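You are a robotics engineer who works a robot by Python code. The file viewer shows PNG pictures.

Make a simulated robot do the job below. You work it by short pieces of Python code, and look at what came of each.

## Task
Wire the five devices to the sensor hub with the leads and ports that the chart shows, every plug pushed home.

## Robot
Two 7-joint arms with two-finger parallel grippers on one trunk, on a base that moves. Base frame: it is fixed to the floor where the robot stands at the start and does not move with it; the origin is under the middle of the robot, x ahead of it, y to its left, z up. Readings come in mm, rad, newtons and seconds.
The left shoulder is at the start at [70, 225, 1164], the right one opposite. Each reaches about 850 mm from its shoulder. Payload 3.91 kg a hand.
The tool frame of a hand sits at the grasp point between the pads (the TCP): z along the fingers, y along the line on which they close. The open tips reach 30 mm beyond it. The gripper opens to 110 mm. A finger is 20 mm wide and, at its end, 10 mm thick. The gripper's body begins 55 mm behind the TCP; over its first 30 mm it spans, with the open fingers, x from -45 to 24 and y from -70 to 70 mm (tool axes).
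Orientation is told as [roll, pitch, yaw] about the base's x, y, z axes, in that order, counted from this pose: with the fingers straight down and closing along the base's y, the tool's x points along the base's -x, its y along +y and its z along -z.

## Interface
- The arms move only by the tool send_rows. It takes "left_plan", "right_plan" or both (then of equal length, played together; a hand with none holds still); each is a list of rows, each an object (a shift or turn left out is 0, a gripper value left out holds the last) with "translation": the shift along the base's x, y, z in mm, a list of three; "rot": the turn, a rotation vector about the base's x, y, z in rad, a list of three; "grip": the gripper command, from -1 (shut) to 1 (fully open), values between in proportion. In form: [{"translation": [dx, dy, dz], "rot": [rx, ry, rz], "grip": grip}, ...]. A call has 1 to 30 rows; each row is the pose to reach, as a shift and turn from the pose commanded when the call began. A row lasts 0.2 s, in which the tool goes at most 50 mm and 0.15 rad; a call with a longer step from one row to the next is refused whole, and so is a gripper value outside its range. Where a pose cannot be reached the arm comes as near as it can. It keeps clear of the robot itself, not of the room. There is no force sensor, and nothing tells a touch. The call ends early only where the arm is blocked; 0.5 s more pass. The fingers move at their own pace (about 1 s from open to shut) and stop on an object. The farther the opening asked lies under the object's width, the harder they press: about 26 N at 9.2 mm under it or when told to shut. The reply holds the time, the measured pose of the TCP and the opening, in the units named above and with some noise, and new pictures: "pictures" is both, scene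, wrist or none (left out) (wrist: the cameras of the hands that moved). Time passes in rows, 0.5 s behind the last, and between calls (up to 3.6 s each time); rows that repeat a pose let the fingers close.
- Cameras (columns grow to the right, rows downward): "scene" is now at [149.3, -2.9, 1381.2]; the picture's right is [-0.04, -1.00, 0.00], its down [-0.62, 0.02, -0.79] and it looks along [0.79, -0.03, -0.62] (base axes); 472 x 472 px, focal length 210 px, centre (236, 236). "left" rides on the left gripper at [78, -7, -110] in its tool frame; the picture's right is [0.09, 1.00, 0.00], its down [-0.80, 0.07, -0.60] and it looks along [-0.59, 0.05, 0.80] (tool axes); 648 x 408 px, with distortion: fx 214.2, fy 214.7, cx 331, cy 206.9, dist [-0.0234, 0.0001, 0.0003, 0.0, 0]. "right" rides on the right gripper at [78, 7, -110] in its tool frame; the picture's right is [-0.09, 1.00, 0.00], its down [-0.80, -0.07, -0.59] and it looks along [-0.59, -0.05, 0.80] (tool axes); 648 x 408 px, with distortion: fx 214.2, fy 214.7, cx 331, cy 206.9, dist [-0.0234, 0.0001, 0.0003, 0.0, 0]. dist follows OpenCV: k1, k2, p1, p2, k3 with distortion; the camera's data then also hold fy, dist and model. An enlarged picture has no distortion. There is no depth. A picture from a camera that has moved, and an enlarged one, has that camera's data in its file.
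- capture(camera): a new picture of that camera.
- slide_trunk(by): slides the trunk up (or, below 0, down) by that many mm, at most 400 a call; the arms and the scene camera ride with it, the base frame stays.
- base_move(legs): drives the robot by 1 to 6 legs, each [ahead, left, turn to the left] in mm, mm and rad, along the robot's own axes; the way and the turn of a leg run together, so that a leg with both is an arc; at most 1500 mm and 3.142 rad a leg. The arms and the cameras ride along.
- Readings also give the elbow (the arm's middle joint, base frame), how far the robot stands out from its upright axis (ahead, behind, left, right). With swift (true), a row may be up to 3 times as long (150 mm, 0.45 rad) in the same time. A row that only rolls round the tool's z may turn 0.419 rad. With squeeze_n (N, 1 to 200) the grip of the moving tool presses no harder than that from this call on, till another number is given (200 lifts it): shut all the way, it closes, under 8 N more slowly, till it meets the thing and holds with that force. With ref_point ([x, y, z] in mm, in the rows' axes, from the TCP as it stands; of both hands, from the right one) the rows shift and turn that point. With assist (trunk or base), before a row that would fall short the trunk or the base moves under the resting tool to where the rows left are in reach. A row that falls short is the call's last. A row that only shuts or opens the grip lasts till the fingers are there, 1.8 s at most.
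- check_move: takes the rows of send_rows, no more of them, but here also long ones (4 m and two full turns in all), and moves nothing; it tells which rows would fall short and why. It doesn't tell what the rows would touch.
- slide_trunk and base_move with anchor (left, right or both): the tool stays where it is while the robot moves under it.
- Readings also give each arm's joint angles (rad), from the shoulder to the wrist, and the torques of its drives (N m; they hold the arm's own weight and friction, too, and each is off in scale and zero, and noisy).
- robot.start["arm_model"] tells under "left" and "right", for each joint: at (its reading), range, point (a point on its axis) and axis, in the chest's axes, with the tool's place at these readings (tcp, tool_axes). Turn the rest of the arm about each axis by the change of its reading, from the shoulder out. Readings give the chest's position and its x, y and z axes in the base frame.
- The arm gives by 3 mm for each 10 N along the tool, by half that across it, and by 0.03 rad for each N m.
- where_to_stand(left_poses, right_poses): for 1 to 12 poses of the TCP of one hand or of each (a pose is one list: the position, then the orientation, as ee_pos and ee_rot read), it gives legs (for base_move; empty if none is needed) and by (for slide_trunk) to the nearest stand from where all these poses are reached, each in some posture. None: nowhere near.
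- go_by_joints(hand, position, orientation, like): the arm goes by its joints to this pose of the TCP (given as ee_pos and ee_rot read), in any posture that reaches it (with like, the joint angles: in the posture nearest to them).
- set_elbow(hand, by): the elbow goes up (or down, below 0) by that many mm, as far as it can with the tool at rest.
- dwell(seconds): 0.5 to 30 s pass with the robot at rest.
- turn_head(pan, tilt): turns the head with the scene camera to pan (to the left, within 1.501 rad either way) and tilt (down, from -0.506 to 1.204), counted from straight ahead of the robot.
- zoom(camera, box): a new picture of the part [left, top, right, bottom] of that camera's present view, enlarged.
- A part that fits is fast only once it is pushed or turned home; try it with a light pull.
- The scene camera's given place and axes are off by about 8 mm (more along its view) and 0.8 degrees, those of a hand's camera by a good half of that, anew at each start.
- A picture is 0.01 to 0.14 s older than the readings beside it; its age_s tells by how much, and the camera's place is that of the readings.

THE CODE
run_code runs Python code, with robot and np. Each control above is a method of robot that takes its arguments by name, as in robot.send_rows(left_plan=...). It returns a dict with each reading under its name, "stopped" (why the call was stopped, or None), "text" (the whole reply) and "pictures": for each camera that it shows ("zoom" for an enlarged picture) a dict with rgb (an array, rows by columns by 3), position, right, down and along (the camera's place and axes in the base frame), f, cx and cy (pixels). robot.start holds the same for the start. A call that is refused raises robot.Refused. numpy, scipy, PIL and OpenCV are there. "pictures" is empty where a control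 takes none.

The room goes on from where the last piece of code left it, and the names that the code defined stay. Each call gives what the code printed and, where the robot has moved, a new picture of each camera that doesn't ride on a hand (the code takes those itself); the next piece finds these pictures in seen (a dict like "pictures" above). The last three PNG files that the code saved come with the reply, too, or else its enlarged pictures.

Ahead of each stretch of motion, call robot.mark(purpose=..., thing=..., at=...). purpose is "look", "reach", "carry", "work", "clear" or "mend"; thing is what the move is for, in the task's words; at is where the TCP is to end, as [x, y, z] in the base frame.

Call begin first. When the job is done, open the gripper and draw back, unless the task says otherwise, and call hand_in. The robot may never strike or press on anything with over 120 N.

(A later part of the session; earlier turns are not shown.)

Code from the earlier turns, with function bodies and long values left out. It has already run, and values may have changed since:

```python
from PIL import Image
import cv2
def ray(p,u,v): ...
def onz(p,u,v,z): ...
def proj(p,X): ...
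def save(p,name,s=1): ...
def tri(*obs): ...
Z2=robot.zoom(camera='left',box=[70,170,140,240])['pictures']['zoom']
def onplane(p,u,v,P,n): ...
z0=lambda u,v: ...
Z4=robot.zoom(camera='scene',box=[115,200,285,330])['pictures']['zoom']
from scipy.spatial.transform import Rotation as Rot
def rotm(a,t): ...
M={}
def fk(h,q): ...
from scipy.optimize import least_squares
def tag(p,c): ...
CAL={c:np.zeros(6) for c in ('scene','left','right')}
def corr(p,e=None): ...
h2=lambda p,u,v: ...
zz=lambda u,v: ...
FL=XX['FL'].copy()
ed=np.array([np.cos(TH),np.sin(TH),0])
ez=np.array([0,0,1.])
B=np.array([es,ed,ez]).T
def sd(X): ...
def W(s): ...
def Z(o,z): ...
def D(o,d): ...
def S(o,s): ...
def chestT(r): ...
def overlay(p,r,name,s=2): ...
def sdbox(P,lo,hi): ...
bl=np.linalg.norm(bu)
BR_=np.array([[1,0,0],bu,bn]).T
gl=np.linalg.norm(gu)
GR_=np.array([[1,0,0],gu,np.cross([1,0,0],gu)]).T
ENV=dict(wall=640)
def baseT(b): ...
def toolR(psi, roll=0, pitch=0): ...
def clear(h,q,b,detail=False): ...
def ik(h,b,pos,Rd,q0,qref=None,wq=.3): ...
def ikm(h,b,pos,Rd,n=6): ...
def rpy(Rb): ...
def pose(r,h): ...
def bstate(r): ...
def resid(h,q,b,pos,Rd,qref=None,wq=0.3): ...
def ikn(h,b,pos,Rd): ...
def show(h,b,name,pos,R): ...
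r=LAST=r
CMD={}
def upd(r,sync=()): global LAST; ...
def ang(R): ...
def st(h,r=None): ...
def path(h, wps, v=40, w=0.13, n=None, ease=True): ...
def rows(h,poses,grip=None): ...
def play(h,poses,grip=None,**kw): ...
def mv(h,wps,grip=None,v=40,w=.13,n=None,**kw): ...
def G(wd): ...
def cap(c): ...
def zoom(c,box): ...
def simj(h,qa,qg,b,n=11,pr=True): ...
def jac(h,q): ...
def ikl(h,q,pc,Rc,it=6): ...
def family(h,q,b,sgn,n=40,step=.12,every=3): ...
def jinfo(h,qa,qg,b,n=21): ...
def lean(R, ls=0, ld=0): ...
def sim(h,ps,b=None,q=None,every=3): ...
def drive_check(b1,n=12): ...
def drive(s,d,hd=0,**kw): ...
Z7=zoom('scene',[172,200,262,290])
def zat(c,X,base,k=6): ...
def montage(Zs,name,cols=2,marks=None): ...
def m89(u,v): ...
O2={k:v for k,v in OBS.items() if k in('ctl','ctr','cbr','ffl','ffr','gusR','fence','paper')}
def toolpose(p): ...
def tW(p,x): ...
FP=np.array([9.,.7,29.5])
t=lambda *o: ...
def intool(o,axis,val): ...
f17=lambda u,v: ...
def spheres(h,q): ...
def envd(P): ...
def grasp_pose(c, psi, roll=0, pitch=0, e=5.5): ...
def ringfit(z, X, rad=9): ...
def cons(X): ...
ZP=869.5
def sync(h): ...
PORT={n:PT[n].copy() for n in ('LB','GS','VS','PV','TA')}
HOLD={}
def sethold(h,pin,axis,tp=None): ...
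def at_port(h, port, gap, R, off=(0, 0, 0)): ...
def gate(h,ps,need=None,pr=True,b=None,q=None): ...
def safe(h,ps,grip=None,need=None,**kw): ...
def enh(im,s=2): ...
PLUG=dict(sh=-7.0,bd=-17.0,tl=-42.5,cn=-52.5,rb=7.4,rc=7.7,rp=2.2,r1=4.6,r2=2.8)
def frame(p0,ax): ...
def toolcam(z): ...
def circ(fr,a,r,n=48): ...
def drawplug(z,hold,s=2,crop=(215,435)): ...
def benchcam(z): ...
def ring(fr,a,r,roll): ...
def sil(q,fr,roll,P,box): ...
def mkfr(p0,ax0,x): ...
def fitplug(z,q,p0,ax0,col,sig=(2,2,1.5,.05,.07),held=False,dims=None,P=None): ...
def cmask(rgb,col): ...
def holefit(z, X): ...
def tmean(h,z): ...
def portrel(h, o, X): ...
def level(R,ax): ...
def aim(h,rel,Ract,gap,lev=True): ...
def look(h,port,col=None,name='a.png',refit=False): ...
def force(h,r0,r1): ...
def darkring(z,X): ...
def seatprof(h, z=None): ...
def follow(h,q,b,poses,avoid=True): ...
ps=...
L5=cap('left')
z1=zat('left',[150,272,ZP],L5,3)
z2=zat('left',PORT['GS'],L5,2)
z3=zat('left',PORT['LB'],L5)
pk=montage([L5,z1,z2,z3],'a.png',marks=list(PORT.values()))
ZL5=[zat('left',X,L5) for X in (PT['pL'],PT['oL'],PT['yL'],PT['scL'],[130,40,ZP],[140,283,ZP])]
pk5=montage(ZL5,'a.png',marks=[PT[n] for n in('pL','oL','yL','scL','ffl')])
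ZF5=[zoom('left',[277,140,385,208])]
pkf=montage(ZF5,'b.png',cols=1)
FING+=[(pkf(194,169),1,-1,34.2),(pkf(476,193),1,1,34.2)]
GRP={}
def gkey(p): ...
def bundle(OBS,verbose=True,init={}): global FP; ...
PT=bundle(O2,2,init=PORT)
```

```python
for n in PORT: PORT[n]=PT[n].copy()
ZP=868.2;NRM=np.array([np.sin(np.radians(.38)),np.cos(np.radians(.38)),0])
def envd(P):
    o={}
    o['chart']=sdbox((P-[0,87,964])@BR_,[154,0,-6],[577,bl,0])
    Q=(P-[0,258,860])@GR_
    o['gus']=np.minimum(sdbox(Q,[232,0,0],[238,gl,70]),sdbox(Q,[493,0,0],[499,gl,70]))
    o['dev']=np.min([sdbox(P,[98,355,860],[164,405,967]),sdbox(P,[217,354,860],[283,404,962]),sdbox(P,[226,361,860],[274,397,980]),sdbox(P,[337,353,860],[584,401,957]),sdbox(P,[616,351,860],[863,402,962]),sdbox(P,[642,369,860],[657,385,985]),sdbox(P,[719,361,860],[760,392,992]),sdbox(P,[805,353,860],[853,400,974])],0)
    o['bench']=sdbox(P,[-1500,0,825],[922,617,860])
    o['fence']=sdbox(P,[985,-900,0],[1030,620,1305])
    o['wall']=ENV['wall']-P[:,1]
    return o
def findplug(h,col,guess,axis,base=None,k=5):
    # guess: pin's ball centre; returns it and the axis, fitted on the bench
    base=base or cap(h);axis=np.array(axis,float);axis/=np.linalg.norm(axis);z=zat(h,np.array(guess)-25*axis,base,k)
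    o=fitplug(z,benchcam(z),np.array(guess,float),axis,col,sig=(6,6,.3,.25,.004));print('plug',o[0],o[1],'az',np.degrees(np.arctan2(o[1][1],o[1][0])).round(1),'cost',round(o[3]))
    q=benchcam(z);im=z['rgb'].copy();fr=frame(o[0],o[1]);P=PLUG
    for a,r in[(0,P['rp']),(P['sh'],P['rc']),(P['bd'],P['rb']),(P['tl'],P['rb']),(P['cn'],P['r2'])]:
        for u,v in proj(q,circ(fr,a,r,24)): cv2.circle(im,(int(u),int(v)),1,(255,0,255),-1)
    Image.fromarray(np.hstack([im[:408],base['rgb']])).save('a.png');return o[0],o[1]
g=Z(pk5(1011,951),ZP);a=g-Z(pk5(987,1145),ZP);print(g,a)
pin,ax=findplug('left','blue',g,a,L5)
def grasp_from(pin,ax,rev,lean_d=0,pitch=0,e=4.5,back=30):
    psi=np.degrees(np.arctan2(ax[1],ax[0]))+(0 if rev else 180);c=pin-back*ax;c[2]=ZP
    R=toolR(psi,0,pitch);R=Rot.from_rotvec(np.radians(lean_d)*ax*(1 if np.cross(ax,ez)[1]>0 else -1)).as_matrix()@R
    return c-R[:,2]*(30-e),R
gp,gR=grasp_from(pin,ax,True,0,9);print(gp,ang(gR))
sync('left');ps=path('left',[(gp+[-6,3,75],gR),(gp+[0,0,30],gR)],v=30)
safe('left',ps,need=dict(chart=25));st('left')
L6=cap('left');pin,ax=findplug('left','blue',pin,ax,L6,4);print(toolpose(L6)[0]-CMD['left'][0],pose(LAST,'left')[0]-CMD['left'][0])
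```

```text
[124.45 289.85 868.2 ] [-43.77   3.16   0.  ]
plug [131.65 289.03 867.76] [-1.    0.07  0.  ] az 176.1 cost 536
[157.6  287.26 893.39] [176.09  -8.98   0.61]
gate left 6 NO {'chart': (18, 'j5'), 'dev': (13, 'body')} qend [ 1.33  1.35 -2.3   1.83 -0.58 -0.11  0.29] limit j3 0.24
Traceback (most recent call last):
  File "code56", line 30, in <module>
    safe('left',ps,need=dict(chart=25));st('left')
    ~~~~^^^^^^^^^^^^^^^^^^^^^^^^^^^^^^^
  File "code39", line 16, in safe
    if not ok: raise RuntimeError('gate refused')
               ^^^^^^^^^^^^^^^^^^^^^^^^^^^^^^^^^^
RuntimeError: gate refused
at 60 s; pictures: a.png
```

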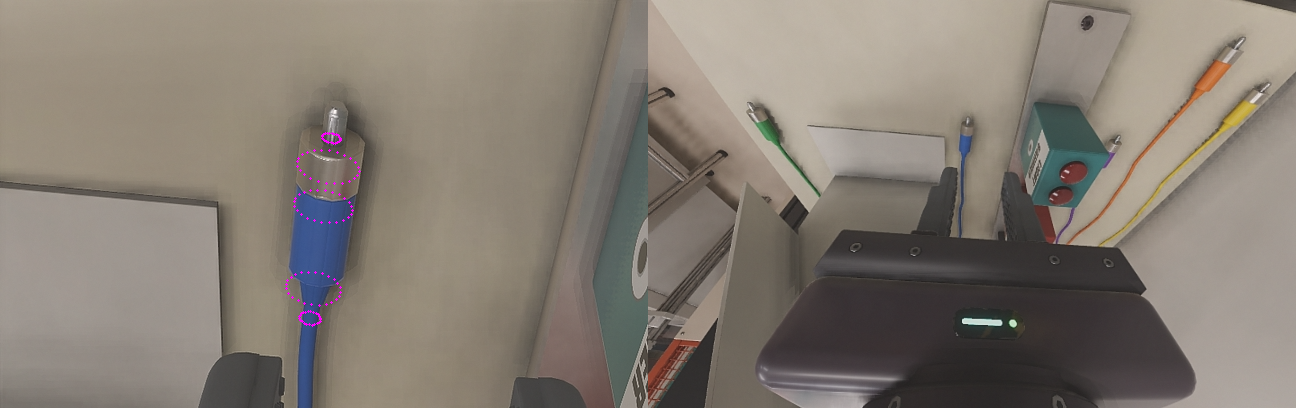

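```python
def sil(q,fr,roll,P,box):
    x0,y0,x1,y1=box;S_=3;m=np.zeros(((y1-y0)*S_,(x1-x0)*S_),np.uint8)
    L=[((P['bd'],P['rb']),(P['tl'],P['rb']),255),((P['tl'],P['r1']),(P['cn'],P['r2']),255)]
    if (q['position']-fr[0])@fr[1]>P['bd']: L.append(((P['bd'],P['rc']),(P['sh'],P['rc']),0))
    for (a,r),(a2,r2),val in L:
        uv=(proj(q,np.r_[ring(fr,a,r,roll),ring(fr,a2,r2,roll)])-[x0,y0]+.5)*S_-.5
        cv2.fillConvexPoly(m,cv2.convexHull(np.round(uv*16).astype(np.int32)),val,cv2.LINE_8,4)
    return cv2.resize(m,(x1-x0,y1-y0),interpolation=cv2.INTER_AREA).astype(np.float32)/255
pin,ax=findplug('left','blue',g,a,L5)
for ld,pit in((0,12),(3,12),(4,13)):
    gp,gR=grasp_from(pin,ax,True,ld,pit,4.2);print(gp,ang(gR));gate('left',path('left',[(gp+[-6,3,75],gR),(gp,gR)],v=30))
gp,gR=grasp_from(pin,ax,True,2,12,4.2)
ps=path('left',[(gp+[-6,3,75],gR),(gp+[0,0,30],gR)],v=30)
safe('left',ps,need=dict(chart=25));st('left')
L6=cap('left');pin,ax=findplug('left','blue',pin,ax,L6,4);print(toolpose(L6)[0]-CMD['left'][0],pose(LAST,'left')[0]-CMD['left'][0])
```

```text
plug [125.22 289.67 868.17] [-1.    0.07 -0.  ] az 175.8 cost 4
[149.79 287.89 893.44] [175.85 -11.97   0.86]
gate left 7 OK {'chart': (30, 'j5'), 'dev': (3, 'body')} qend [ 1.23  1.28 -2.3   1.7  -0.48 -0.    0.26] limit j3 0.24
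[149.89 289.2  893.4 ] [176.48 -11.75   3.79]
gate left 7 NO {'chart': (38, 'j5'), 'dev': (-1, 'body')} qend [ 1.25  1.25 -2.29  1.67 -0.54  0.03  0.3 ] limit j3 0.24
[149.48 289.67 893.28] [176.77 -12.68   4.82]
gate left 7 NO {'chart': (43, 'j5'), 'dev': (-3, 'body')} qend [ 1.25  1.24 -2.29  1.65 -0.55  0.06  0.3 ] limit j3 0.24
gate left 6 OK {'chart': (34, 'j5'), 'dev': (8, 'body')} qend [ 1.34  1.34 -2.3   1.77 -0.61 -0.    0.27] limit j3 0.24
EXTRA ["left joints allow a turn about the tool's z of: [3.316, -2.793]"]
 dq [-0.14  0.04  0.17  0.03 -0.03 -0.04 -0.02]
left tcp [151.  287.2 924.1] psi/lean s/lean d [176.3 -11.8   3.1] w 34.2 q [ 1.19  1.38 -2.13  1.8  -0.64 -0.04  0.25] el [   7.  144. 1405.] b [ 524.7     5.69   -0.   1443.2 ] {'chart': (31, 'j5'), 'gus': (54, 'body'), 'dev': (15, 'body')}
plug [126.12 289.64 868.22] [-1.    0.07 -0.  ] az 175.8 cost 6
[ 0.85 -0.13  2.44] [ 1.17 -1.54  0.68]
at 62 s; pictures: scene, a.png
```

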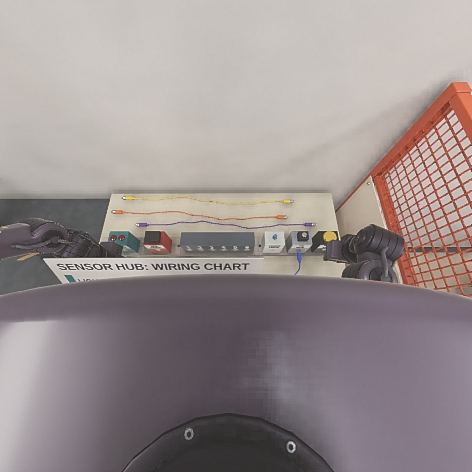

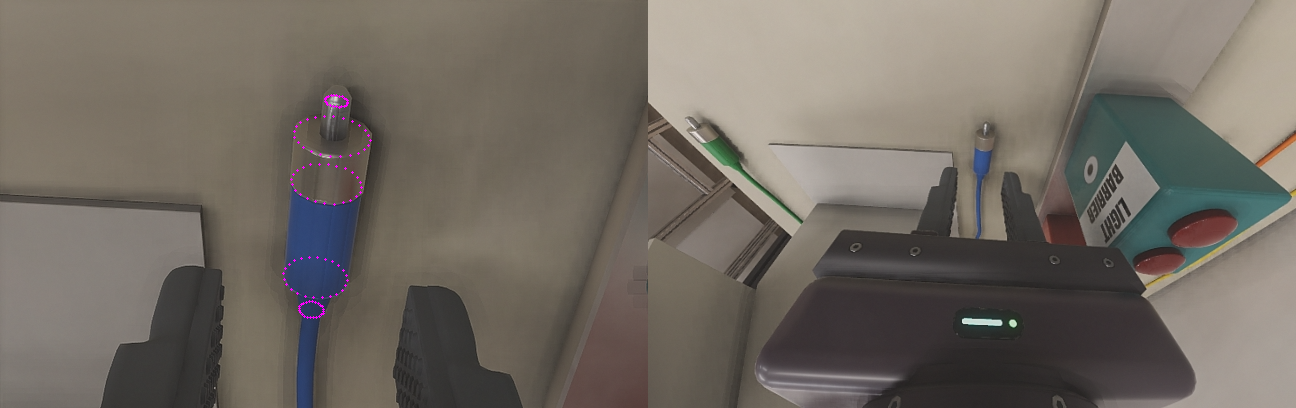

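```python
_sp=spheres
def spheres(h,q):
    P,A,tcp,Rt,Ts=fk(h,q); sg=1 if h=='left' else -1
    L=[(P[0],62,'sh'),(P[1],62,'sh')]
    for t in (.3,.5,.7,.85): L.append((P[1]+(P[3]-P[1])*t,50,'ua'))
    L+= [(P[3]+A[3]*k,46,'el') for k in (-15,15)]
    for t in (.17,.34,.5,.66,.82): L.append((P[3]+(P[4]-P[3])*t,40,'fa'))
    L+= [(P[4]+A[4]*k,44,'j5') for k in (-14,14)]
    L+= [((P[4]+P[5])/2,42,'w')]
    L+= [(P[5]+A[5]*k,40,'j6') for k in (-18,18)]
    L+= [(tcp+Rt@[0,0,-140],44,'fl')]
    for y in (-34,0,34): L+=[(tcp+Rt@[0,y,-92],23,'body')]
    for y in (-50,-25,0,25,50):
        for x in (-17,17): L+=[(tcp+Rt@[x,y,-60],6.5,'body')]
    for y in (-22,0,22): L+=[(tcp+Rt@[-38,y,-62],8,'body')]
    L+=[(tcp+Rt@[86,-7*sg,-120],24,'cam')]
    L+=[(tcp+Rt@[60,-7*sg,-140],16,'cam')]
    return np.array([l[0] for l in L]),np.array([l[1] for l in L],float),[l[2] for l in L]
def follow(h,q,b,poses,avoid=True):
    R,t=baseT(b);Q=[];lo,hi=M[h]['rng'].T
    for p,Rd in poses:
        pc,Rc=R.T@(p-t),R.T@Rd
        P,A,p0,R0_,_=fk(h,q);dv=Rot.from_matrix(Rc@R0_.T).as_rotvec()
        for u in (.5,1):
            pu,Ru=p0+(pc-p0)*u,Rot.from_rotvec(dv*u).as_matrix()@R0_
            q=ikl(h,q,pu,Ru,3)
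            if avoid:
                mg=.09*(hi-lo);g=(np.maximum(0,lo+mg-q)-np.maximum(0,q-hi+mg))/mg
                if np.any(g):
                    nv=np.linalg.svd(jac(h,q))[2][-1];q=ikl(h,q+np.clip(.1*(nv@g),-.15,.15)*nv,pu,Ru,2)
        Q.append(q)
    return Q
def final_descent(h,z,gp,gR,opening=28,need=None):
    t=toolpose(z)[0].copy();t[2]=(t[2]+pose(LAST,h)[0][2]+CMD[h][0][2])/3
    CMD[h]=(t,CMD[h][1])
    safe(h,path(h,[(gp,gR)],v=14),grip=G(opening),need=need);play(h,[(gp,gR)],grip=-1);st(h)
gp,gR=grasp_from(pin,ax,True,2,12,4.2)
final_descent('left',L6,gp,gR)
sethold('left',pin,ax);print(HOLD['left'])
def held(h,col,rev=True,name='a.png',refit=True,sig=(2,2,1.5,.05,.07)):
    z=zoom(h,[277,108,385,176] if rev else [276,140,384,208]);o=fitplug2(z,toolcam(z),*HOLD[h],col,rev=rev,sig=sig);print('plug',o[0],o[1],'pitch',np.degrees(np.arcsin(o[1][2])).round(1),'shift',o[2],round(o[3]),o[4])
    if refit: HOLD[h]=o[:2]
    return z,o
fitplug2=lambda z,q,p,a,col,rev,sig:fitplug(z,q,p,a,col,held=True,sig=sig)
z,o=held('left','blue',refit=False);w=cap('left')
Image.fromarray(np.hstack([drawplug(z,HOLD['left']),drawplug(z,o[:2]),np.vstack([w['rgb'],np.zeros((822-408,648,3),np.uint8)])])).save('a.png')
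```

```text
gate left 5 OK {'chart': (40, 'j5'), 'dev': (6, 'body')} qend [ 1.11  1.28 -2.12  1.67 -0.57 -0.    0.25] limit j3 0.44
EXTRA ["left joints allow a turn about the tool's z of: [3.316, -2.793]"]
 dq [ 0.01  0.01 -0.02  0.03  0.01 -0.02  0.01]
EXTRA ["left joints allow a turn about the tool's z of: [3.316, -2.793]"]
left tcp [149.9 288.1 891.8] psi/lean s/lean d [176.2 -11.5   3.2] w 13.6 q [ 1.12  1.29 -2.15  1.7  -0.56 -0.02  0.26] el [  11.  165. 1390.] b [ 524.7     5.69   -0.   1443.2 ] {'chart': (40, 'fa'), 'gus': (50, 'body'), 'dev': (13, 'body')}
(array([29.34, -0.  , 19.54]), array([ 0.98,  0.  , -0.21]))
plug [29.34 -0.   19.54] [ 0.98  0.   -0.21] pitch -11.9 shift [0. 0. 0. 0. 0. 0.] 0 [1.99 2.   1.5  0.05 0.07 0.5 ]
at 65 s; pictures: scene, a.png
```

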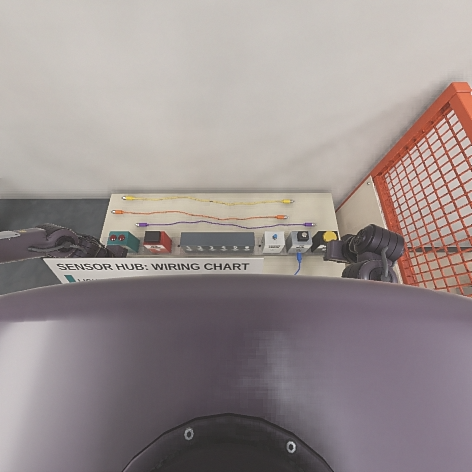

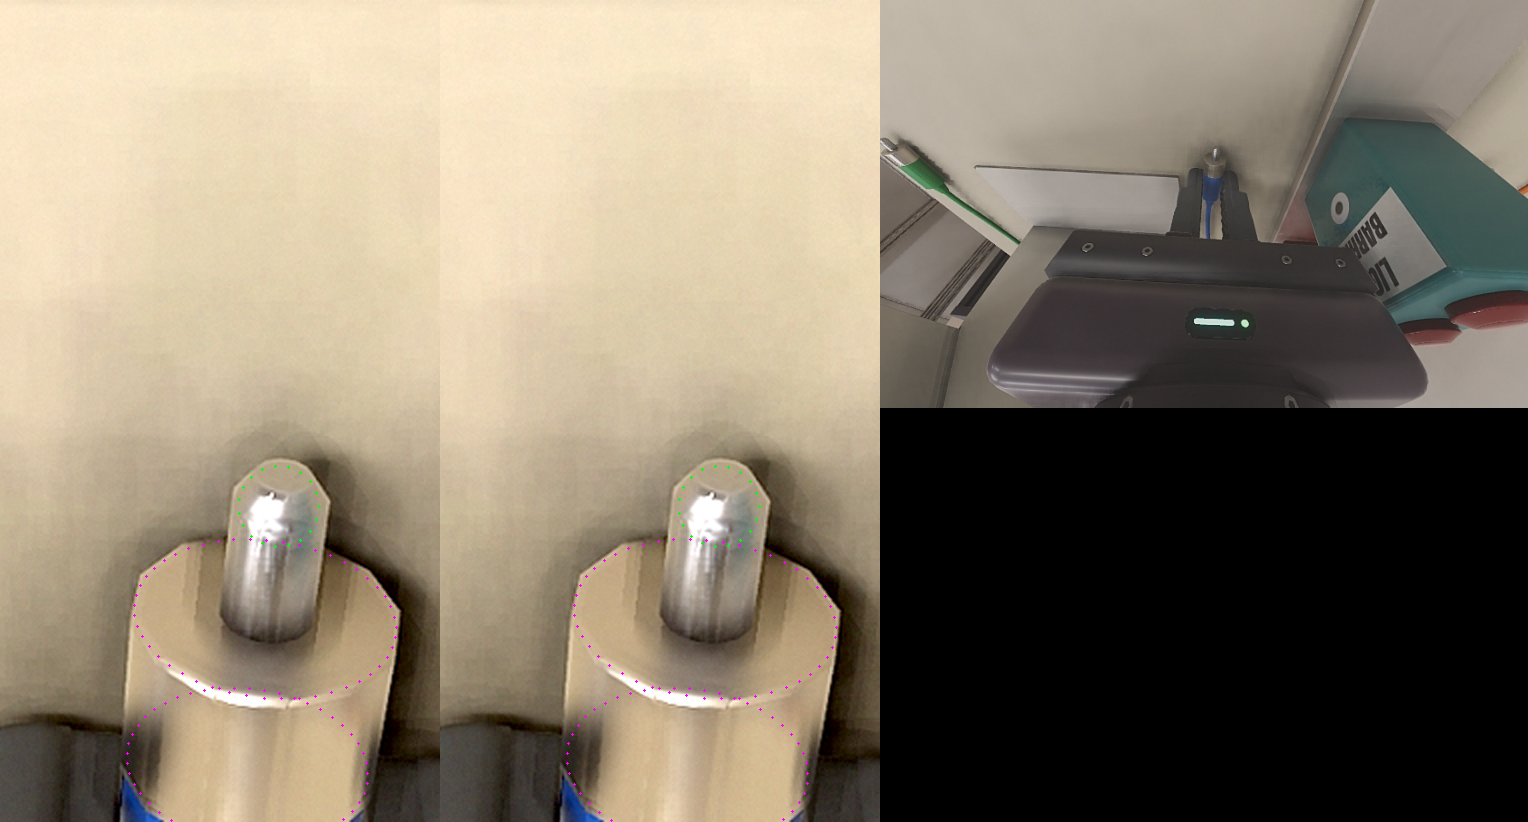

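```python
def held(h,col,refit=True,sig=(2,2,1.5,.05,.07)):
    z=zoom(h,[277,141,385,209]);o=fitplug(z,toolcam(z),*HOLD[h],col,held=True,sig=sig);print('plug',o[0],o[1],'pitch',np.degrees(np.arcsin(o[1][2])).round(1),'shift',o[2],round(o[3]),o[4])
    if refit: HOLD[h]=o[:2]
    return z,o
ZG,o=held('left','blue',refit=False)
Image.fromarray(np.hstack([drawplug(ZG,HOLD['left']),drawplug(ZG,o[:2])])).save('a.png')
def at_port(h,port,gap,R,off=(0,0,0)): return np.array(port)-NRM*(2.2+gap)+np.array(off)-R@HOLD[h][0],R
Ri=toolR(89.6,0,12);pp=at_port('left',PORT['H6'],32,Ri);print(pp[0])
wps=[(gp+[0,0,40],gR),([165,305,1010],toolR(160,0,10)),([270,345,1090],toolR(125,0,6)),([430,360,1140],toolR(98,0,4)),([555,345,1140],toolR(90,0,6)),([560,310,1030],toolR(90,0,12)),pp]
ps=path('left',wps,v=35,w=.12);Q=sim('left',ps,every=3);gate('left',ps)
print(robot.check_move(left_plan=rows('left',ps[:30]))['text'])
```

```text
plug [26.63  0.28 24.17] [ 0.98  0.   -0.18] pitch -10.3 shift [-3.59 -0.14 -3.13 -0.   -0.03 -0.29] 38 [0.8  0.08 0.78 0.   0.01 0.04]
[559.51 294.29 935.04]
2 [ 1.27  1.44 -2.08  1.87 -0.79 -0.05  0.17] el [   5.  128. 1418.] {'chart': (32, 'j5'), 'dev': (43, 'body')}
5 [ 1.42  1.43 -1.98  2.05 -1.07 -0.1   0.04] el [   6.  133. 1427.] {'chart': (34, 'j6')}
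8 [ 1.52  1.25 -1.91  2.13 -1.24 -0.1   0.  ] el [  22.  189. 1431.] {}
11 [ 1.62  0.94 -1.89  2.17 -1.31 -0.04  0.06] el [  70.  269. 1447.] {}
14 [ 1.72  0.57 -1.88  2.1  -1.3   0.07  0.08] el [ 155.  336. 1478.] {}
17 [ 1.73  0.22 -1.87  1.92 -1.25  0.16  0.15] el [ 255.  369. 1487.] {}
20 [ 1.59  0.08 -1.98  1.78 -1.15  0.11  0.11] el [ 295.  376. 1443.] {}
23 [ 1.39  0.   -2.13  1.6  -1.02  0.02  0.02] el [ 317.  369. 1381.] {'chart': (57, 'j5'), 'gus': (53, 'body'), 'dev': (59, 'body')}
25 [ 1.31 -0.02 -2.17  1.51 -0.97 -0.02 -0.03] el [ 325.  362. 1356.] {'chart': (56, 'j5'), 'gus': (44, 'body'), 'dev': (34, 'body')}
gate left 26 OK {'chart': (29, 'j6'), 'dev': (6, 'body')} qend [ 1.31 -0.02 -2.17  1.51 -0.97 -0.02 -0.03] limit j5 0.15
every row is in reach
at 65 s; pictures: scene, a.png
```

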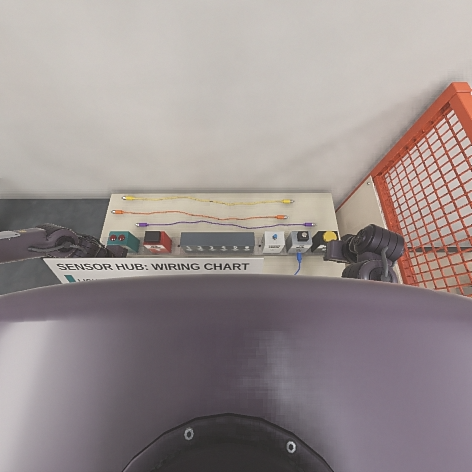

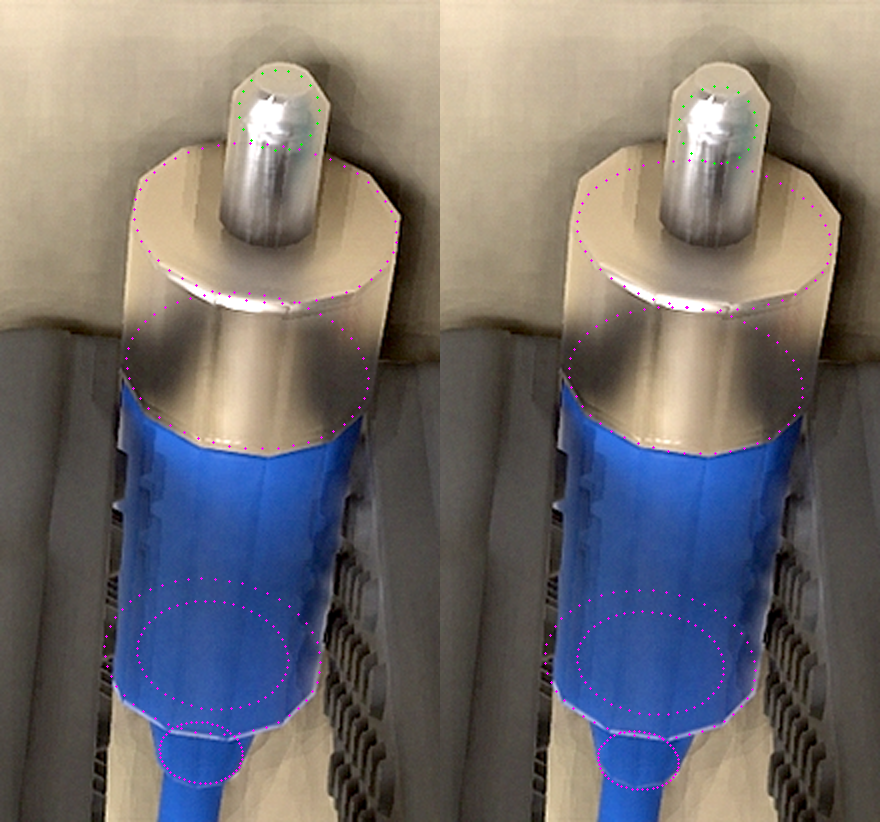

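```python
robot.mark(purpose='carry',thing='blue lead to hub port 6',at=list(W(pp[0])))
ps=path('left',wps[:5],v=35,w=.12)
safe('left',ps,need=dict(chart=25));st('left')
L7=cap('left');R9=cap('right');S1=zoom('scene',[170,150,340,320]);z,o=held('left','blue',refit=False)
montage([L7,R9,S1,z],'a.png',marks=[PORT['H6']])
```

```text
gate left 20 OK {'chart': (29, 'j6'), 'dev': (6, 'body')} qend [ 1.74  0.13 -1.87  1.86 -1.24  0.19  0.15] limit j5 0.15
EXTRA ["left joints allow a turn about the tool's z of: [3.491, -2.793]"]
 dq [ 0.02 -0.01 -0.01  0.03  0.02 -0.    0.04]
left tcp [ 553.6  343.1 1138.7] psi/lean s/lean d [90.2  0.1  5.8] w 13.6 q [ 1.77  0.12 -1.89  1.89 -1.22  0.19  0.2 ] el [ 286.  375. 1495.] b [ 524.7     5.69   -0.   1443.6 ] {'chart': (59, 'body')}
plug [26.97  0.03 23.43] [ 0.98 -0.01 -0.18] pitch -10.5 shift [-3.11 -0.21 -2.58  0.01 -0.02  0.24] 25 [0.68 0.07 0.66 0.   0.01 0.04]
at 70 s; pictures: scene, a.png
```

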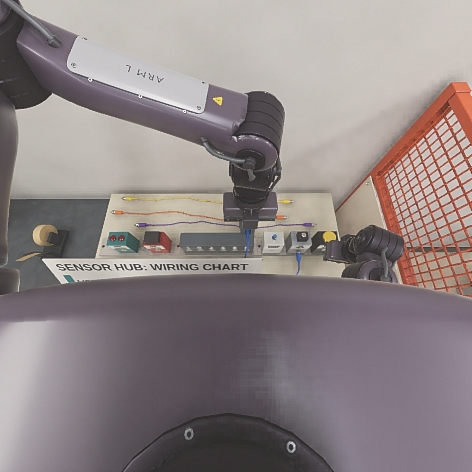

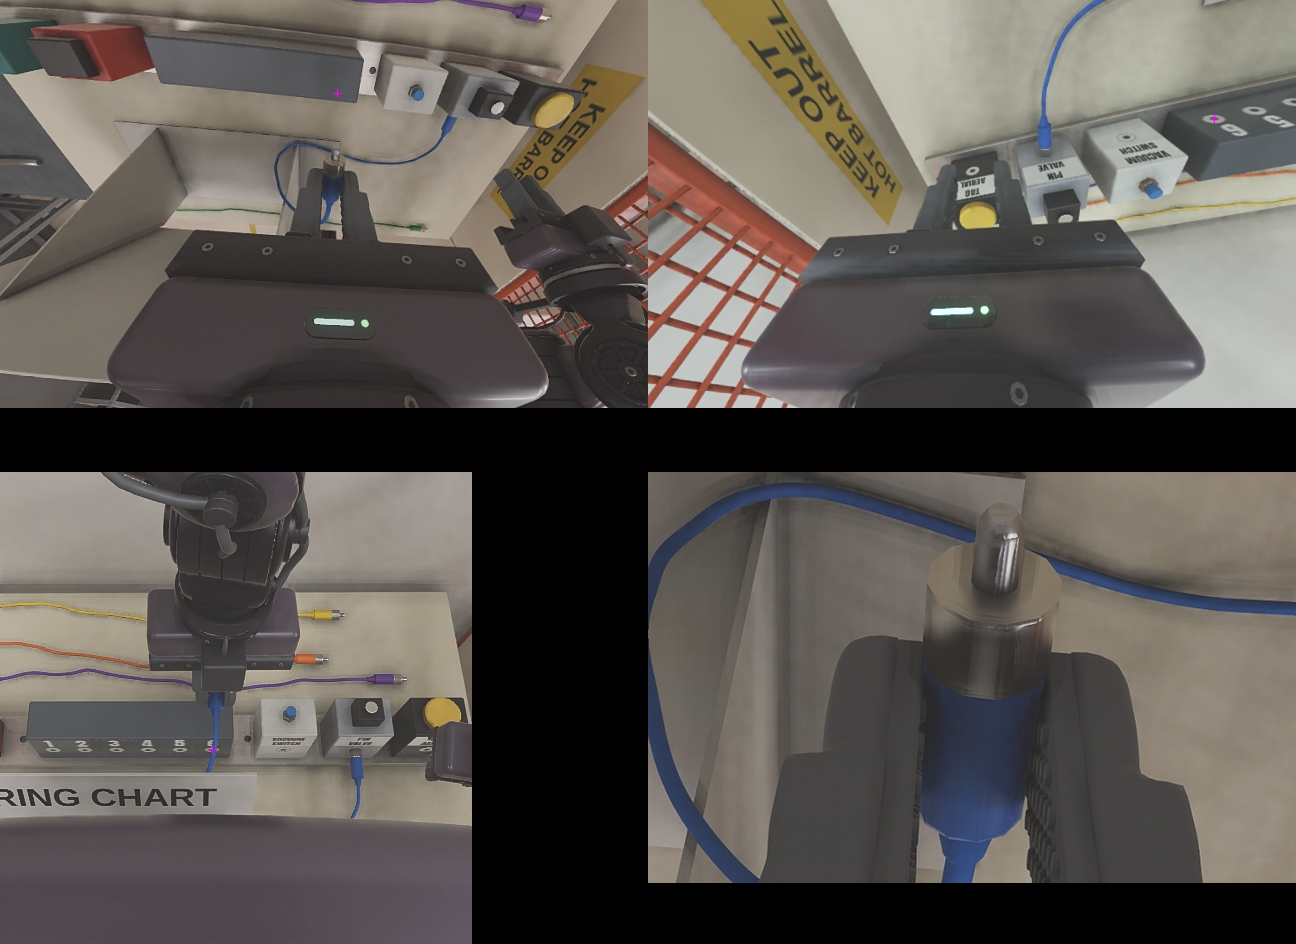

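```python
wps2=[([625,325,1100],toolR(95,0,8)),([635,300,1010],toolR(100,0,12)),([610,290,950],toolR(97,0,12)),pp]
ps=path('left',wps2,v=28,w=.12);Q=sim('left',ps,every=2)
def armgap(ps,h):
    o='right' if h=='left' else 'left';b=bstate(LAST);Co,Ro,_=spheres(o,np.array(LAST[o+'_joint angles']));m=1e9
    for q in follow(h,np.array(LAST[h+'_joint angles']),b,ps):
        C,Rr,_=spheres(h,q);m=min(m,(np.linalg.norm(C[2:,None]-Co[None,2:],axis=2)-Rr[2:,None]-Ro[None,2:]).min())
    return m
print('other arm',armgap(ps,'left'))
if armgap(ps,'left')>30:
    safe('left',ps,need=dict(chart=25));st('left')
    L8=cap('left');R10=cap('right');S1=zoom('scene',[170,150,340,320]);z,o=held('left','blue',refit=False)
    montage([L8,R10,S1,z],'a.png',marks=[PORT['H6']])
```

```text
1 [ 1.73  0.04 -1.9   1.8  -1.2   0.2   0.21] el [ 307.  373. 1485.] {}
3 [ 1.65 -0.1  -1.91  1.65 -1.18  0.19  0.27] el [ 351.  371. 1462.] {}
5 [ 1.54 -0.14 -1.99  1.57 -1.11  0.14  0.28] el [ 362.  369. 1427.] {}
7 [ 1.42 -0.17 -2.06  1.49 -1.04  0.1   0.26] el [ 368.  364. 1393.] {}
9 [ 1.34 -0.15 -2.15  1.44 -0.97  0.05  0.17] el [ 364.  359. 1366.] {'chart': (48, 'j5'), 'dev': (43, 'body')}
11 [ 1.34 -0.07 -2.2   1.51 -0.94  0.02  0.03] el [ 337.  363. 1365.] {'chart': (52, 'j5'), 'gus': (50, 'body'), 'dev': (35, 'body')}
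12 [ 1.33 -0.04 -2.2   1.52 -0.94  0.01 -0.  ] el [ 330.  363. 1364.] {'chart': (54, 'j5'), 'gus': (44, 'body'), 'dev': (34, 'body')}
other arm 65.92732052588163
gate left 13 OK {'chart': (48, 'j5'), 'dev': (34, 'body')} qend [ 1.33 -0.04 -2.2   1.52 -0.94  0.01 -0.  ] limit j2 0.23
EXTRA ["left joints allow a turn about the tool's z of: [3.316, -3.316]"]
 dq [ 0.04 -0.03 -0.05  0.03  0.05  0.02  0.06]
left tcp [561.3 292.8 934.5] psi/lean s/lean d [89.7  0.5 12.1] w 13.6 q [ 1.38 -0.08 -2.25  1.54 -0.89  0.03  0.06] el [ 338.  371. 1374.] b [ 524.7     5.69   -0.   1441.9 ] {'chart': (46, 'j5'), 'gus': (42, 'body'), 'dev': (38, 'body')}
plug [28.22 -0.3  20.8 ] [ 0.98 -0.01 -0.2 ] pitch -11.6 shift [-1.35 -0.04 -0.86  0.01 -0.    0.28] 112 [0.74 0.07 0.73 0.   0.01 0.04]
at 73 s; pictures: scene, a.png
```

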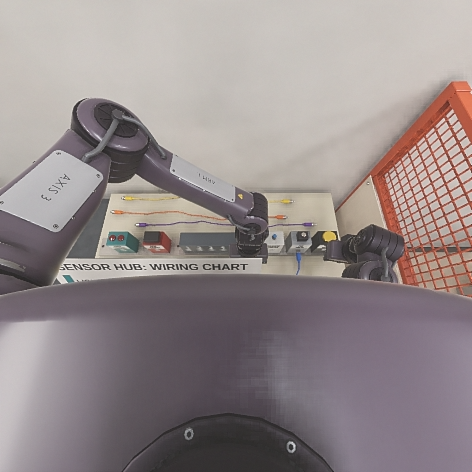

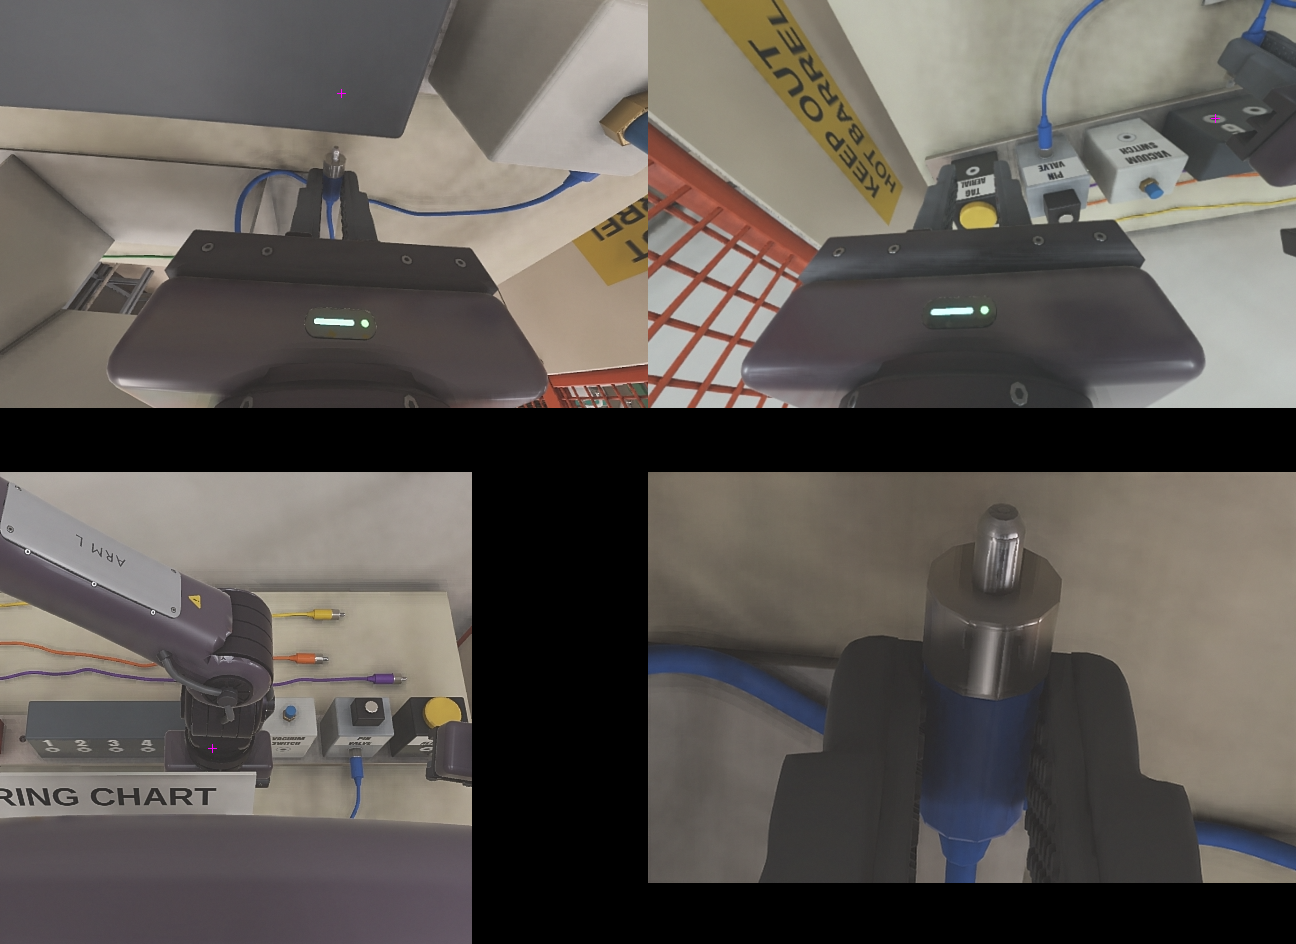

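```python
PLUG.update(rc=7.7,rp=2.55)
tl,Rl=tmean('left',L8);pinw=tl+Rl@HOLD['left'][0];print('pin by readings',pinw,'port',PORT['H6'],toolpose(L8)[0],pose(LAST,'left')[0])
za=zat('right',(pinw+PORT['H6'])/2,R10);zb=zoom('left',[310,105,418,173]);zc=zoom('left',[370,10,478,78]);zd=zoom('left',[0,75,108,143])
pk=montage([za,zb,zc,zd],'a.png',marks=[PORT['H6'],pinw,[583.6,353,957]])
```

```text
pin by readings [561.06 317.81 909.96] port [559.91 353.13 909.83] [560.73 293.65 935.91] [561.3  292.76 934.5 ]
at 73 s; pictures: a.png
```

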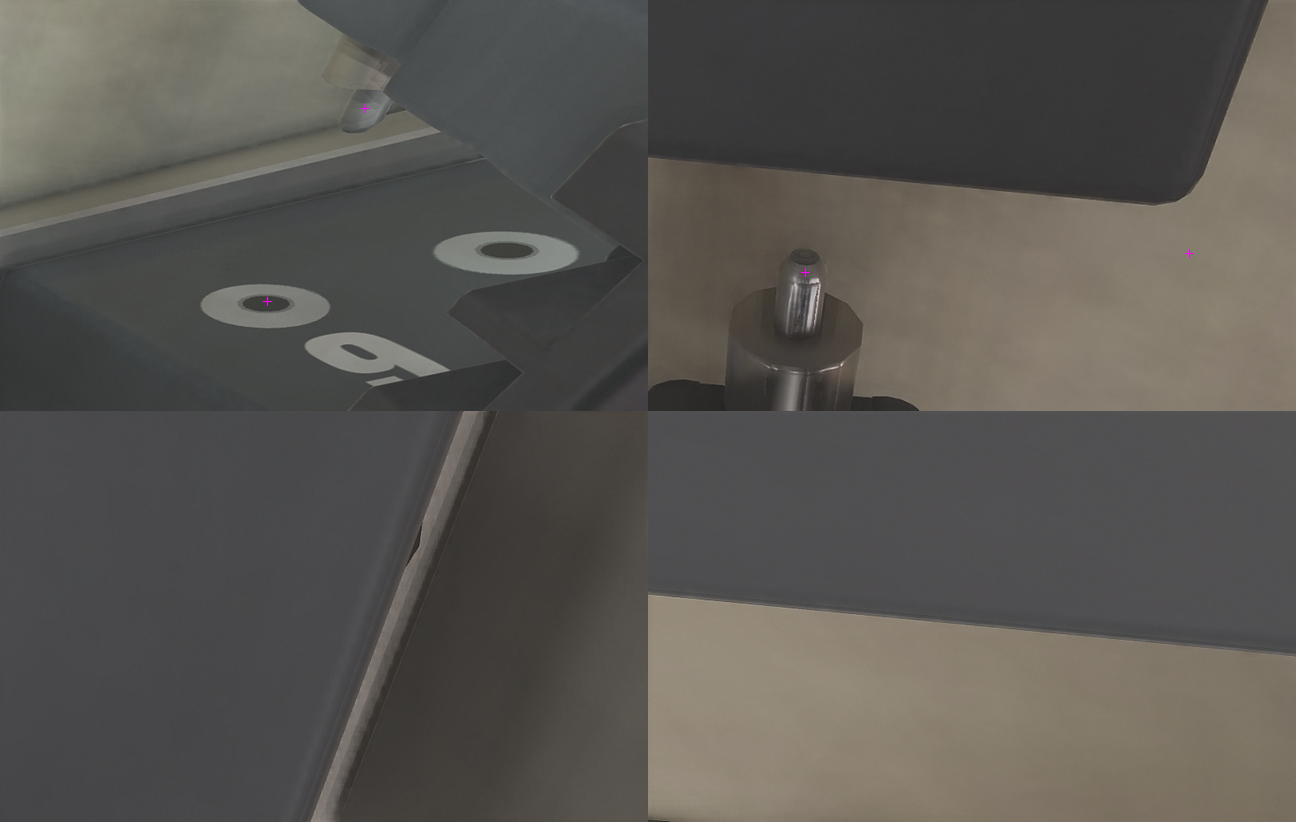

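```python
def gcorr(p):
    return corr(p,CAL[p['cam']]+GRP.get(gkey(p),np.zeros(6)))
def Zg(o,z): return sd(onz(gcorr(o[0]),o[1],o[2],z))
def Dg(o,d): return sd(onplane(gcorr(o[0]),o[1],o[2],W([0,d,0]),ed))
print('front edge, own cam',[Dg(pk(*x),353.6) for x in [(650,156),(1150,204)]],Dg(pk(650,595),354.4))
for zt in (950,953,956):
    print(zt,'Z7 ends',Zg(h2(Z7,79,468),zt),Zg(h2(Z7,90,345),zt),Zg(h2(Z7,867,468),zt),Zg(h2(Z7,863,345),zt),'own right edge',Zg(pk(1205,175),zt),Zg(pk(1266,5),zt),Zg(pk(312,815),zt),Zg(pk(459,415),zt))
def pinpts(fr):
    return [circ(fr,2.2,1.4,16),circ(fr,0.2,2.55,24),circ(fr,PLUG['sh'],2.55,24),circ(fr,PLUG['sh'],PLUG['rc'],40)]
def drawpin(z,q,pin,ax,c=None,half=70,s=5,port=None):
    u,v=proj(q,pin) if c is None else c;H,Wd=z['rgb'].shape[:2];x0=int(np.clip(u-half,0,Wd-2*half));y0=int(np.clip(v-half,0,H-2*half))
    im=enh(z['rgb'][y0:y0+2*half,x0:x0+2*half],s).copy()
    L=pinpts(frame(pin,ax))
    if port is not None: L+=[circ(frame(port,NRM),0,3.1,24),circ(frame(port,NRM),0,8.9,40)]
    for P_ in L:
        for uu,vv in proj(q,P_): cv2.circle(im,(int((uu-x0+.5)*s),int((vv-y0+.5)*s)),1,(255,0,255),-1)
    return im
axw=Rl@HOLD['left'][1];print(axw)
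Image.fromarray(np.hstack([drawpin(za,benchcam(za),pinw,axw),drawpin(za,benchcam(za),pinw,axw,c=(266,303),port=PORT['H6'])])).save('a.png')
Image.fromarray(drawpin(zb,toolcam(zb),*HOLD['left'],c=(150,320),half=85,s=4)).save('b.png')
```

```text
front edge, own cam [array([547.44, 353.6 , 951.8 ]), array([581.62, 353.6 , 952.27])] [422.04 354.4  951.85]
950 Z7 ends [335.83 358.74 950.  ] [335.51 400.76 950.  ] [584.68 356.82 950.  ] [585.02 398.78 950.  ] own right edge [585.48 354.84 950.  ] [585.4  366.38 950.  ] [585.43 376.   950.  ] [585.47 393.57 950.  ]
953 Z7 ends [336.68 357.69 953.  ] [336.37 399.51 953.  ] [584.41 355.78 953.  ] [584.75 397.55 953.  ] own right edge [584.32 356.45 953.  ] [584.25 367.56 953.  ] [584.28 376.83 953.  ] [584.31 393.75 953.  ]
956 Z7 ends [337.54 356.64 956.  ] [337.23 398.27 956.  ] [584.13 354.74 956.  ] [584.47 396.31 956.  ] own right edge [583.17 358.05 956.  ] [583.1  368.74 956.  ] [583.13 377.66 956.  ] [583.16 393.93 956.  ]
[ 0.01  1.   -0.  ]
at 73 s; pictures: a.png, b.png
```

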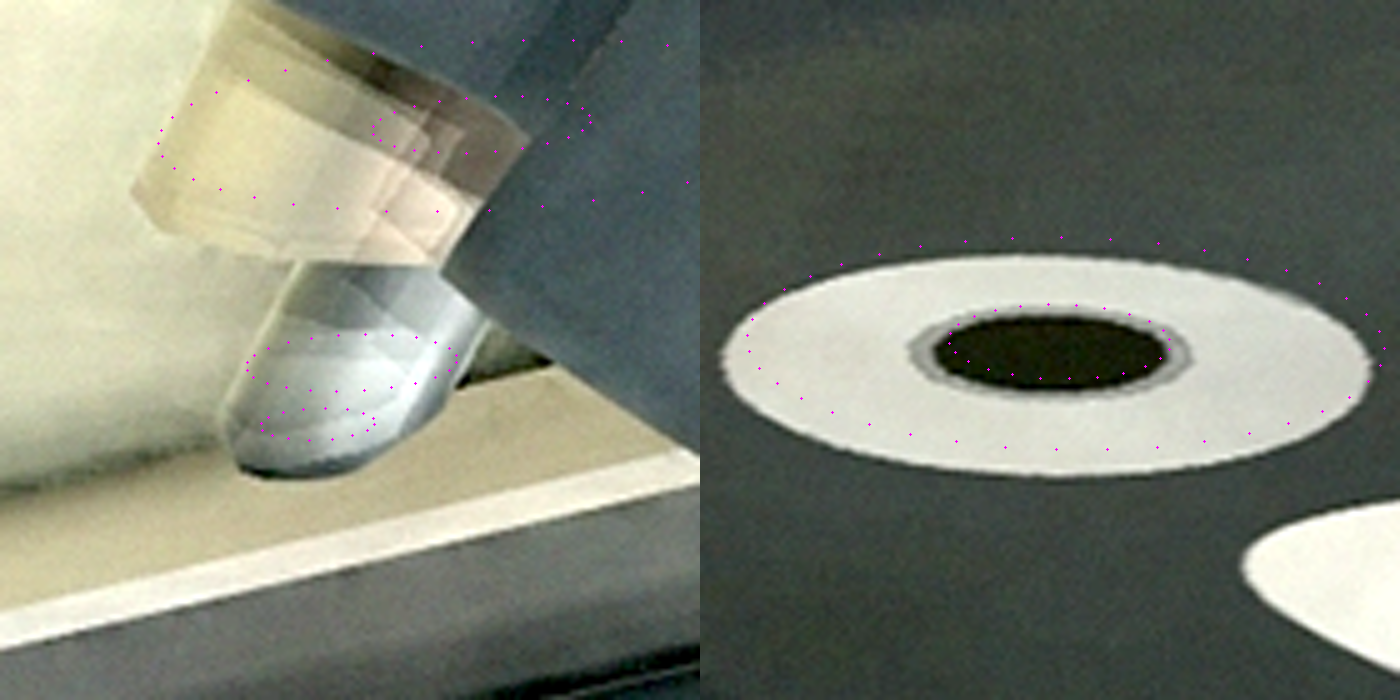

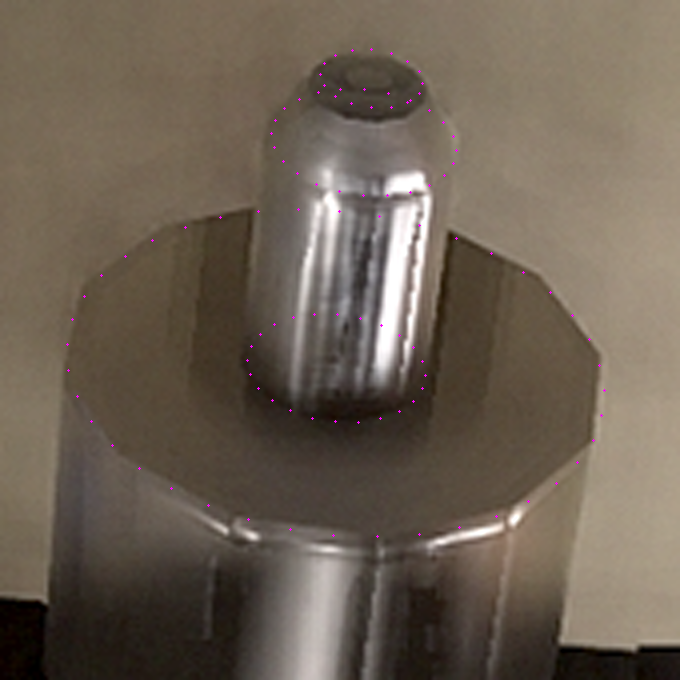

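```python
PLUG.update(rp=2.65)
def fuse(pinw,port,sideq=None,dpix=None,x_own=None,sp=(1,1,1),spx=1.5,sx=.4):
    # returns port - pin; dpix: (seen - model) of the pin minus the same of the port, in the side picture
    A=[np.eye(3)/np.array(sp)[:,None]];y=[np.zeros(3)]
    if sideq is not None:
        J=np.stack([proj(sideq,pinw+e)-proj(sideq,pinw) for e in np.eye(3)],1);A.append(J/spx);y.append(np.array(dpix)/spx);print('px/mm',J.T.round(1).tolist())
    if x_own is not None: A.append(np.array([[1/sx,0,0]]));y.append([((port-pinw)[0]-x_own)/sx])
    A=np.vstack(A);d=np.linalg.lstsq(A,np.concatenate(y),rcond=None)[0];print('pin correction',d,'+-',np.sqrt(np.diag(np.linalg.inv(A.T@A))));return port-pinw-d
e=fuse(pinw,PORT['H6'],benchcam(za),(-2.4,6.8),-.2);print(e)
def level(R,ax):
    a=R@ax;a/=np.linalg.norm(a);v=np.cross(a,NRM);return Rot.from_rotvec(v/max(np.linalg.norm(v),1e-9)*np.arcsin(np.linalg.norm(v))).as_matrix()
def aim2(h,e,Ract,gap,lev=True):
    dR=level(Ract,HOLD[h][1]) if lev else np.eye(3)
    return CMD[h][0]+e+Ract@HOLD[h][0]-NRM*(2.2+gap)-dR@Ract@HOLD[h][0],dR@CMD[h][1]
pa=aim2('left',e,Rl,3);print(pa[0]-CMD['left'][0],ang(pa[1]))
safe('left',path('left',[pa],n=4));st('left')
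def sidelook(h,o,port,name='a.png'):
    w=cap(h);tl,Rl=tmean(h,w);pinw=tl+Rl@HOLD[h][0];base=cap(o);z=zat(o,PORT[port],base);q=benchcam(z)
    print('port-pin by readings',PORT[port]-pinw)
    im=drawpin(z,q,pinw,Rl@HOLD[h][1],c=proj(q,PORT[port]-8*NRM),half=90,s=4,port=PORT[port])
    Image.fromarray(np.hstack([im,np.vstack([w['rgb'],base['rgb'][:312]])])).save(name);return z,q,pinw,Rl,w
z,q,pinw,Rl,w=sidelook('left','right','H6')
```

```text
px/mm [[-6.6, 1.6], [-3.3, 6.2], [5.0, 1.6]]
pin correction [-0.67  1.33 -0.42] +- [0.35 0.27 0.42]
[-0.48 33.98  0.28]
[-0.53 28.7   0.2 ] [89.57  0.09 11.81]
gate left 4 OK {'chart': (56, 'j5'), 'dev': (23, 'body')} qend [ 1.35 -0.05 -2.2   1.44 -0.94  0.06 -0.06] limit j3 0.33
EXTRA ["left joints allow a turn about the tool's z of: [3.142, -3.316]"]
 dq [ 0.04 -0.03 -0.05  0.03  0.05  0.01  0.06]
left tcp [560.6 322.8 935.1] psi/lean s/lean d [89.9  0.4 11.7] w 13.6 q [ 1.39 -0.07 -2.25  1.48 -0.9   0.08  0.01] el [ 338.  371. 1377.] b [ 524.7     5.69   -0.   1442.  ] {'chart': (68, 'j5'), 'gus': (61, 'body'), 'dev': (24, 'body')}
port-pin by readings [-0.05  5.66 -0.89]
at 74 s; pictures: scene, a.png
```

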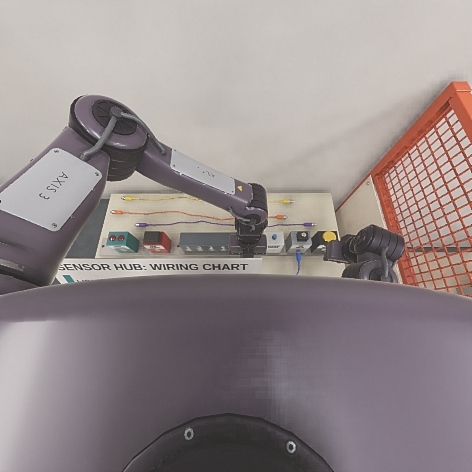

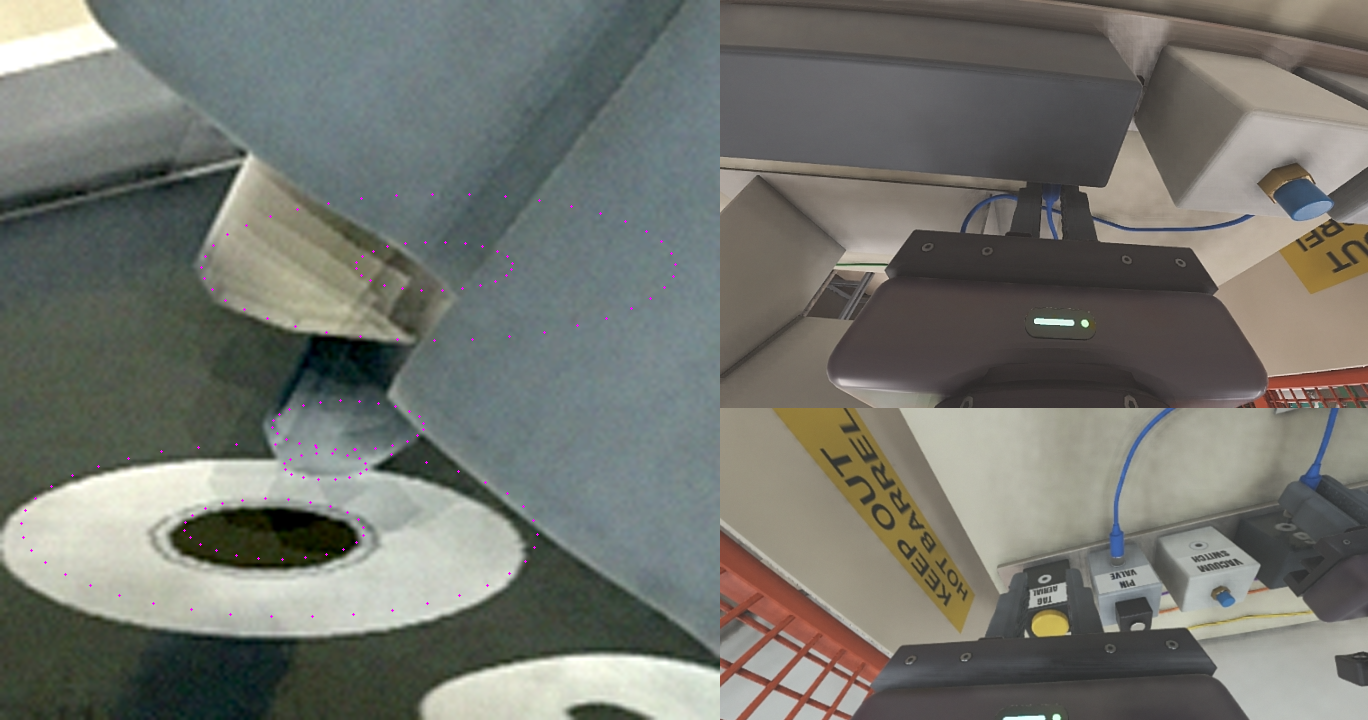

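```python
e=fuse(pinw,PORT['H6'],q,(1,-2.5),0.,sx=.5);print(e)
INS={}
def push(h,e,Ract,over=6,zw=1):
    e=np.array(e,float);gap=e@NRM-2.2;p0,R=CMD[h];lat=e-NRM*(e@NRM);seat=p0+lat+NRM*(gap+9.5);INS[h]=dict(seat=seat,R=R,r0=LAST)
    ts=[-9.5-max(gap-1.5,0)*.6-1,-8.5,-6,-3,0,over*.4,over*.75,over]
    safe(h,[(seat+NRM*t,R) for t in ts],need=dict(dev=-2));report(h)
def report(h):
    I=INS[h];w=cap(h);tl,Rl=tmean(h,w);I['w']=w;print('force',force(h,I['r0'],LAST),'pin',tl+Rl@HOLD[h][0],'cmd-seat',(CMD[h][0]-I['seat'])@NRM,'w',LAST[h+'_gripper_width'])
def pull(h,by=3.5,fr=6):
    I=INS[h];safe(h,[(I['seat']+NRM*t,I['R']) for t in (fr*.5,0,-by*.6,-by)],need=dict(dev=-2));report(h)
robot.mark(purpose='work',thing='push the blue plug into hub port 6',at=list(W(CMD['left'][0]+NRM*13)))
push('left',e*[1,1,.7],Rl);print('home would be',PORT['H6']+7.3*NRM)
z,q,pinw,Rl,w=sidelook('left','right','H6')
```

```text
px/mm [[-6.0, 1.4], [-2.8, 5.2], [4.4, 2.0]]
pin correction [-0.07 -0.39 -0.12] +- [0.4  0.35 0.46]
[ 0.02  6.05 -0.77]
gate left 8 OK {'dev': (22, 'body')} qend [ 1.33 -0.04 -2.16  1.37 -0.98  0.08 -0.13] limit j3 0.33
EXTRA ["left joints allow a turn about the tool's z of: [3.142, -3.491]"]
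 dq [ 0.06 -0.05 -0.09  0.04  0.08  0.06  0.09]
force [-0.23 11.31 -2.23] pin [560.18 361.08 909.88] cmd-seat 5.999999999999994 w 13.6
home would be [559.96 360.43 909.83]
port-pin by readings [-0.27 -7.96 -0.05]
at 76 s; pictures: scene, a.png
```

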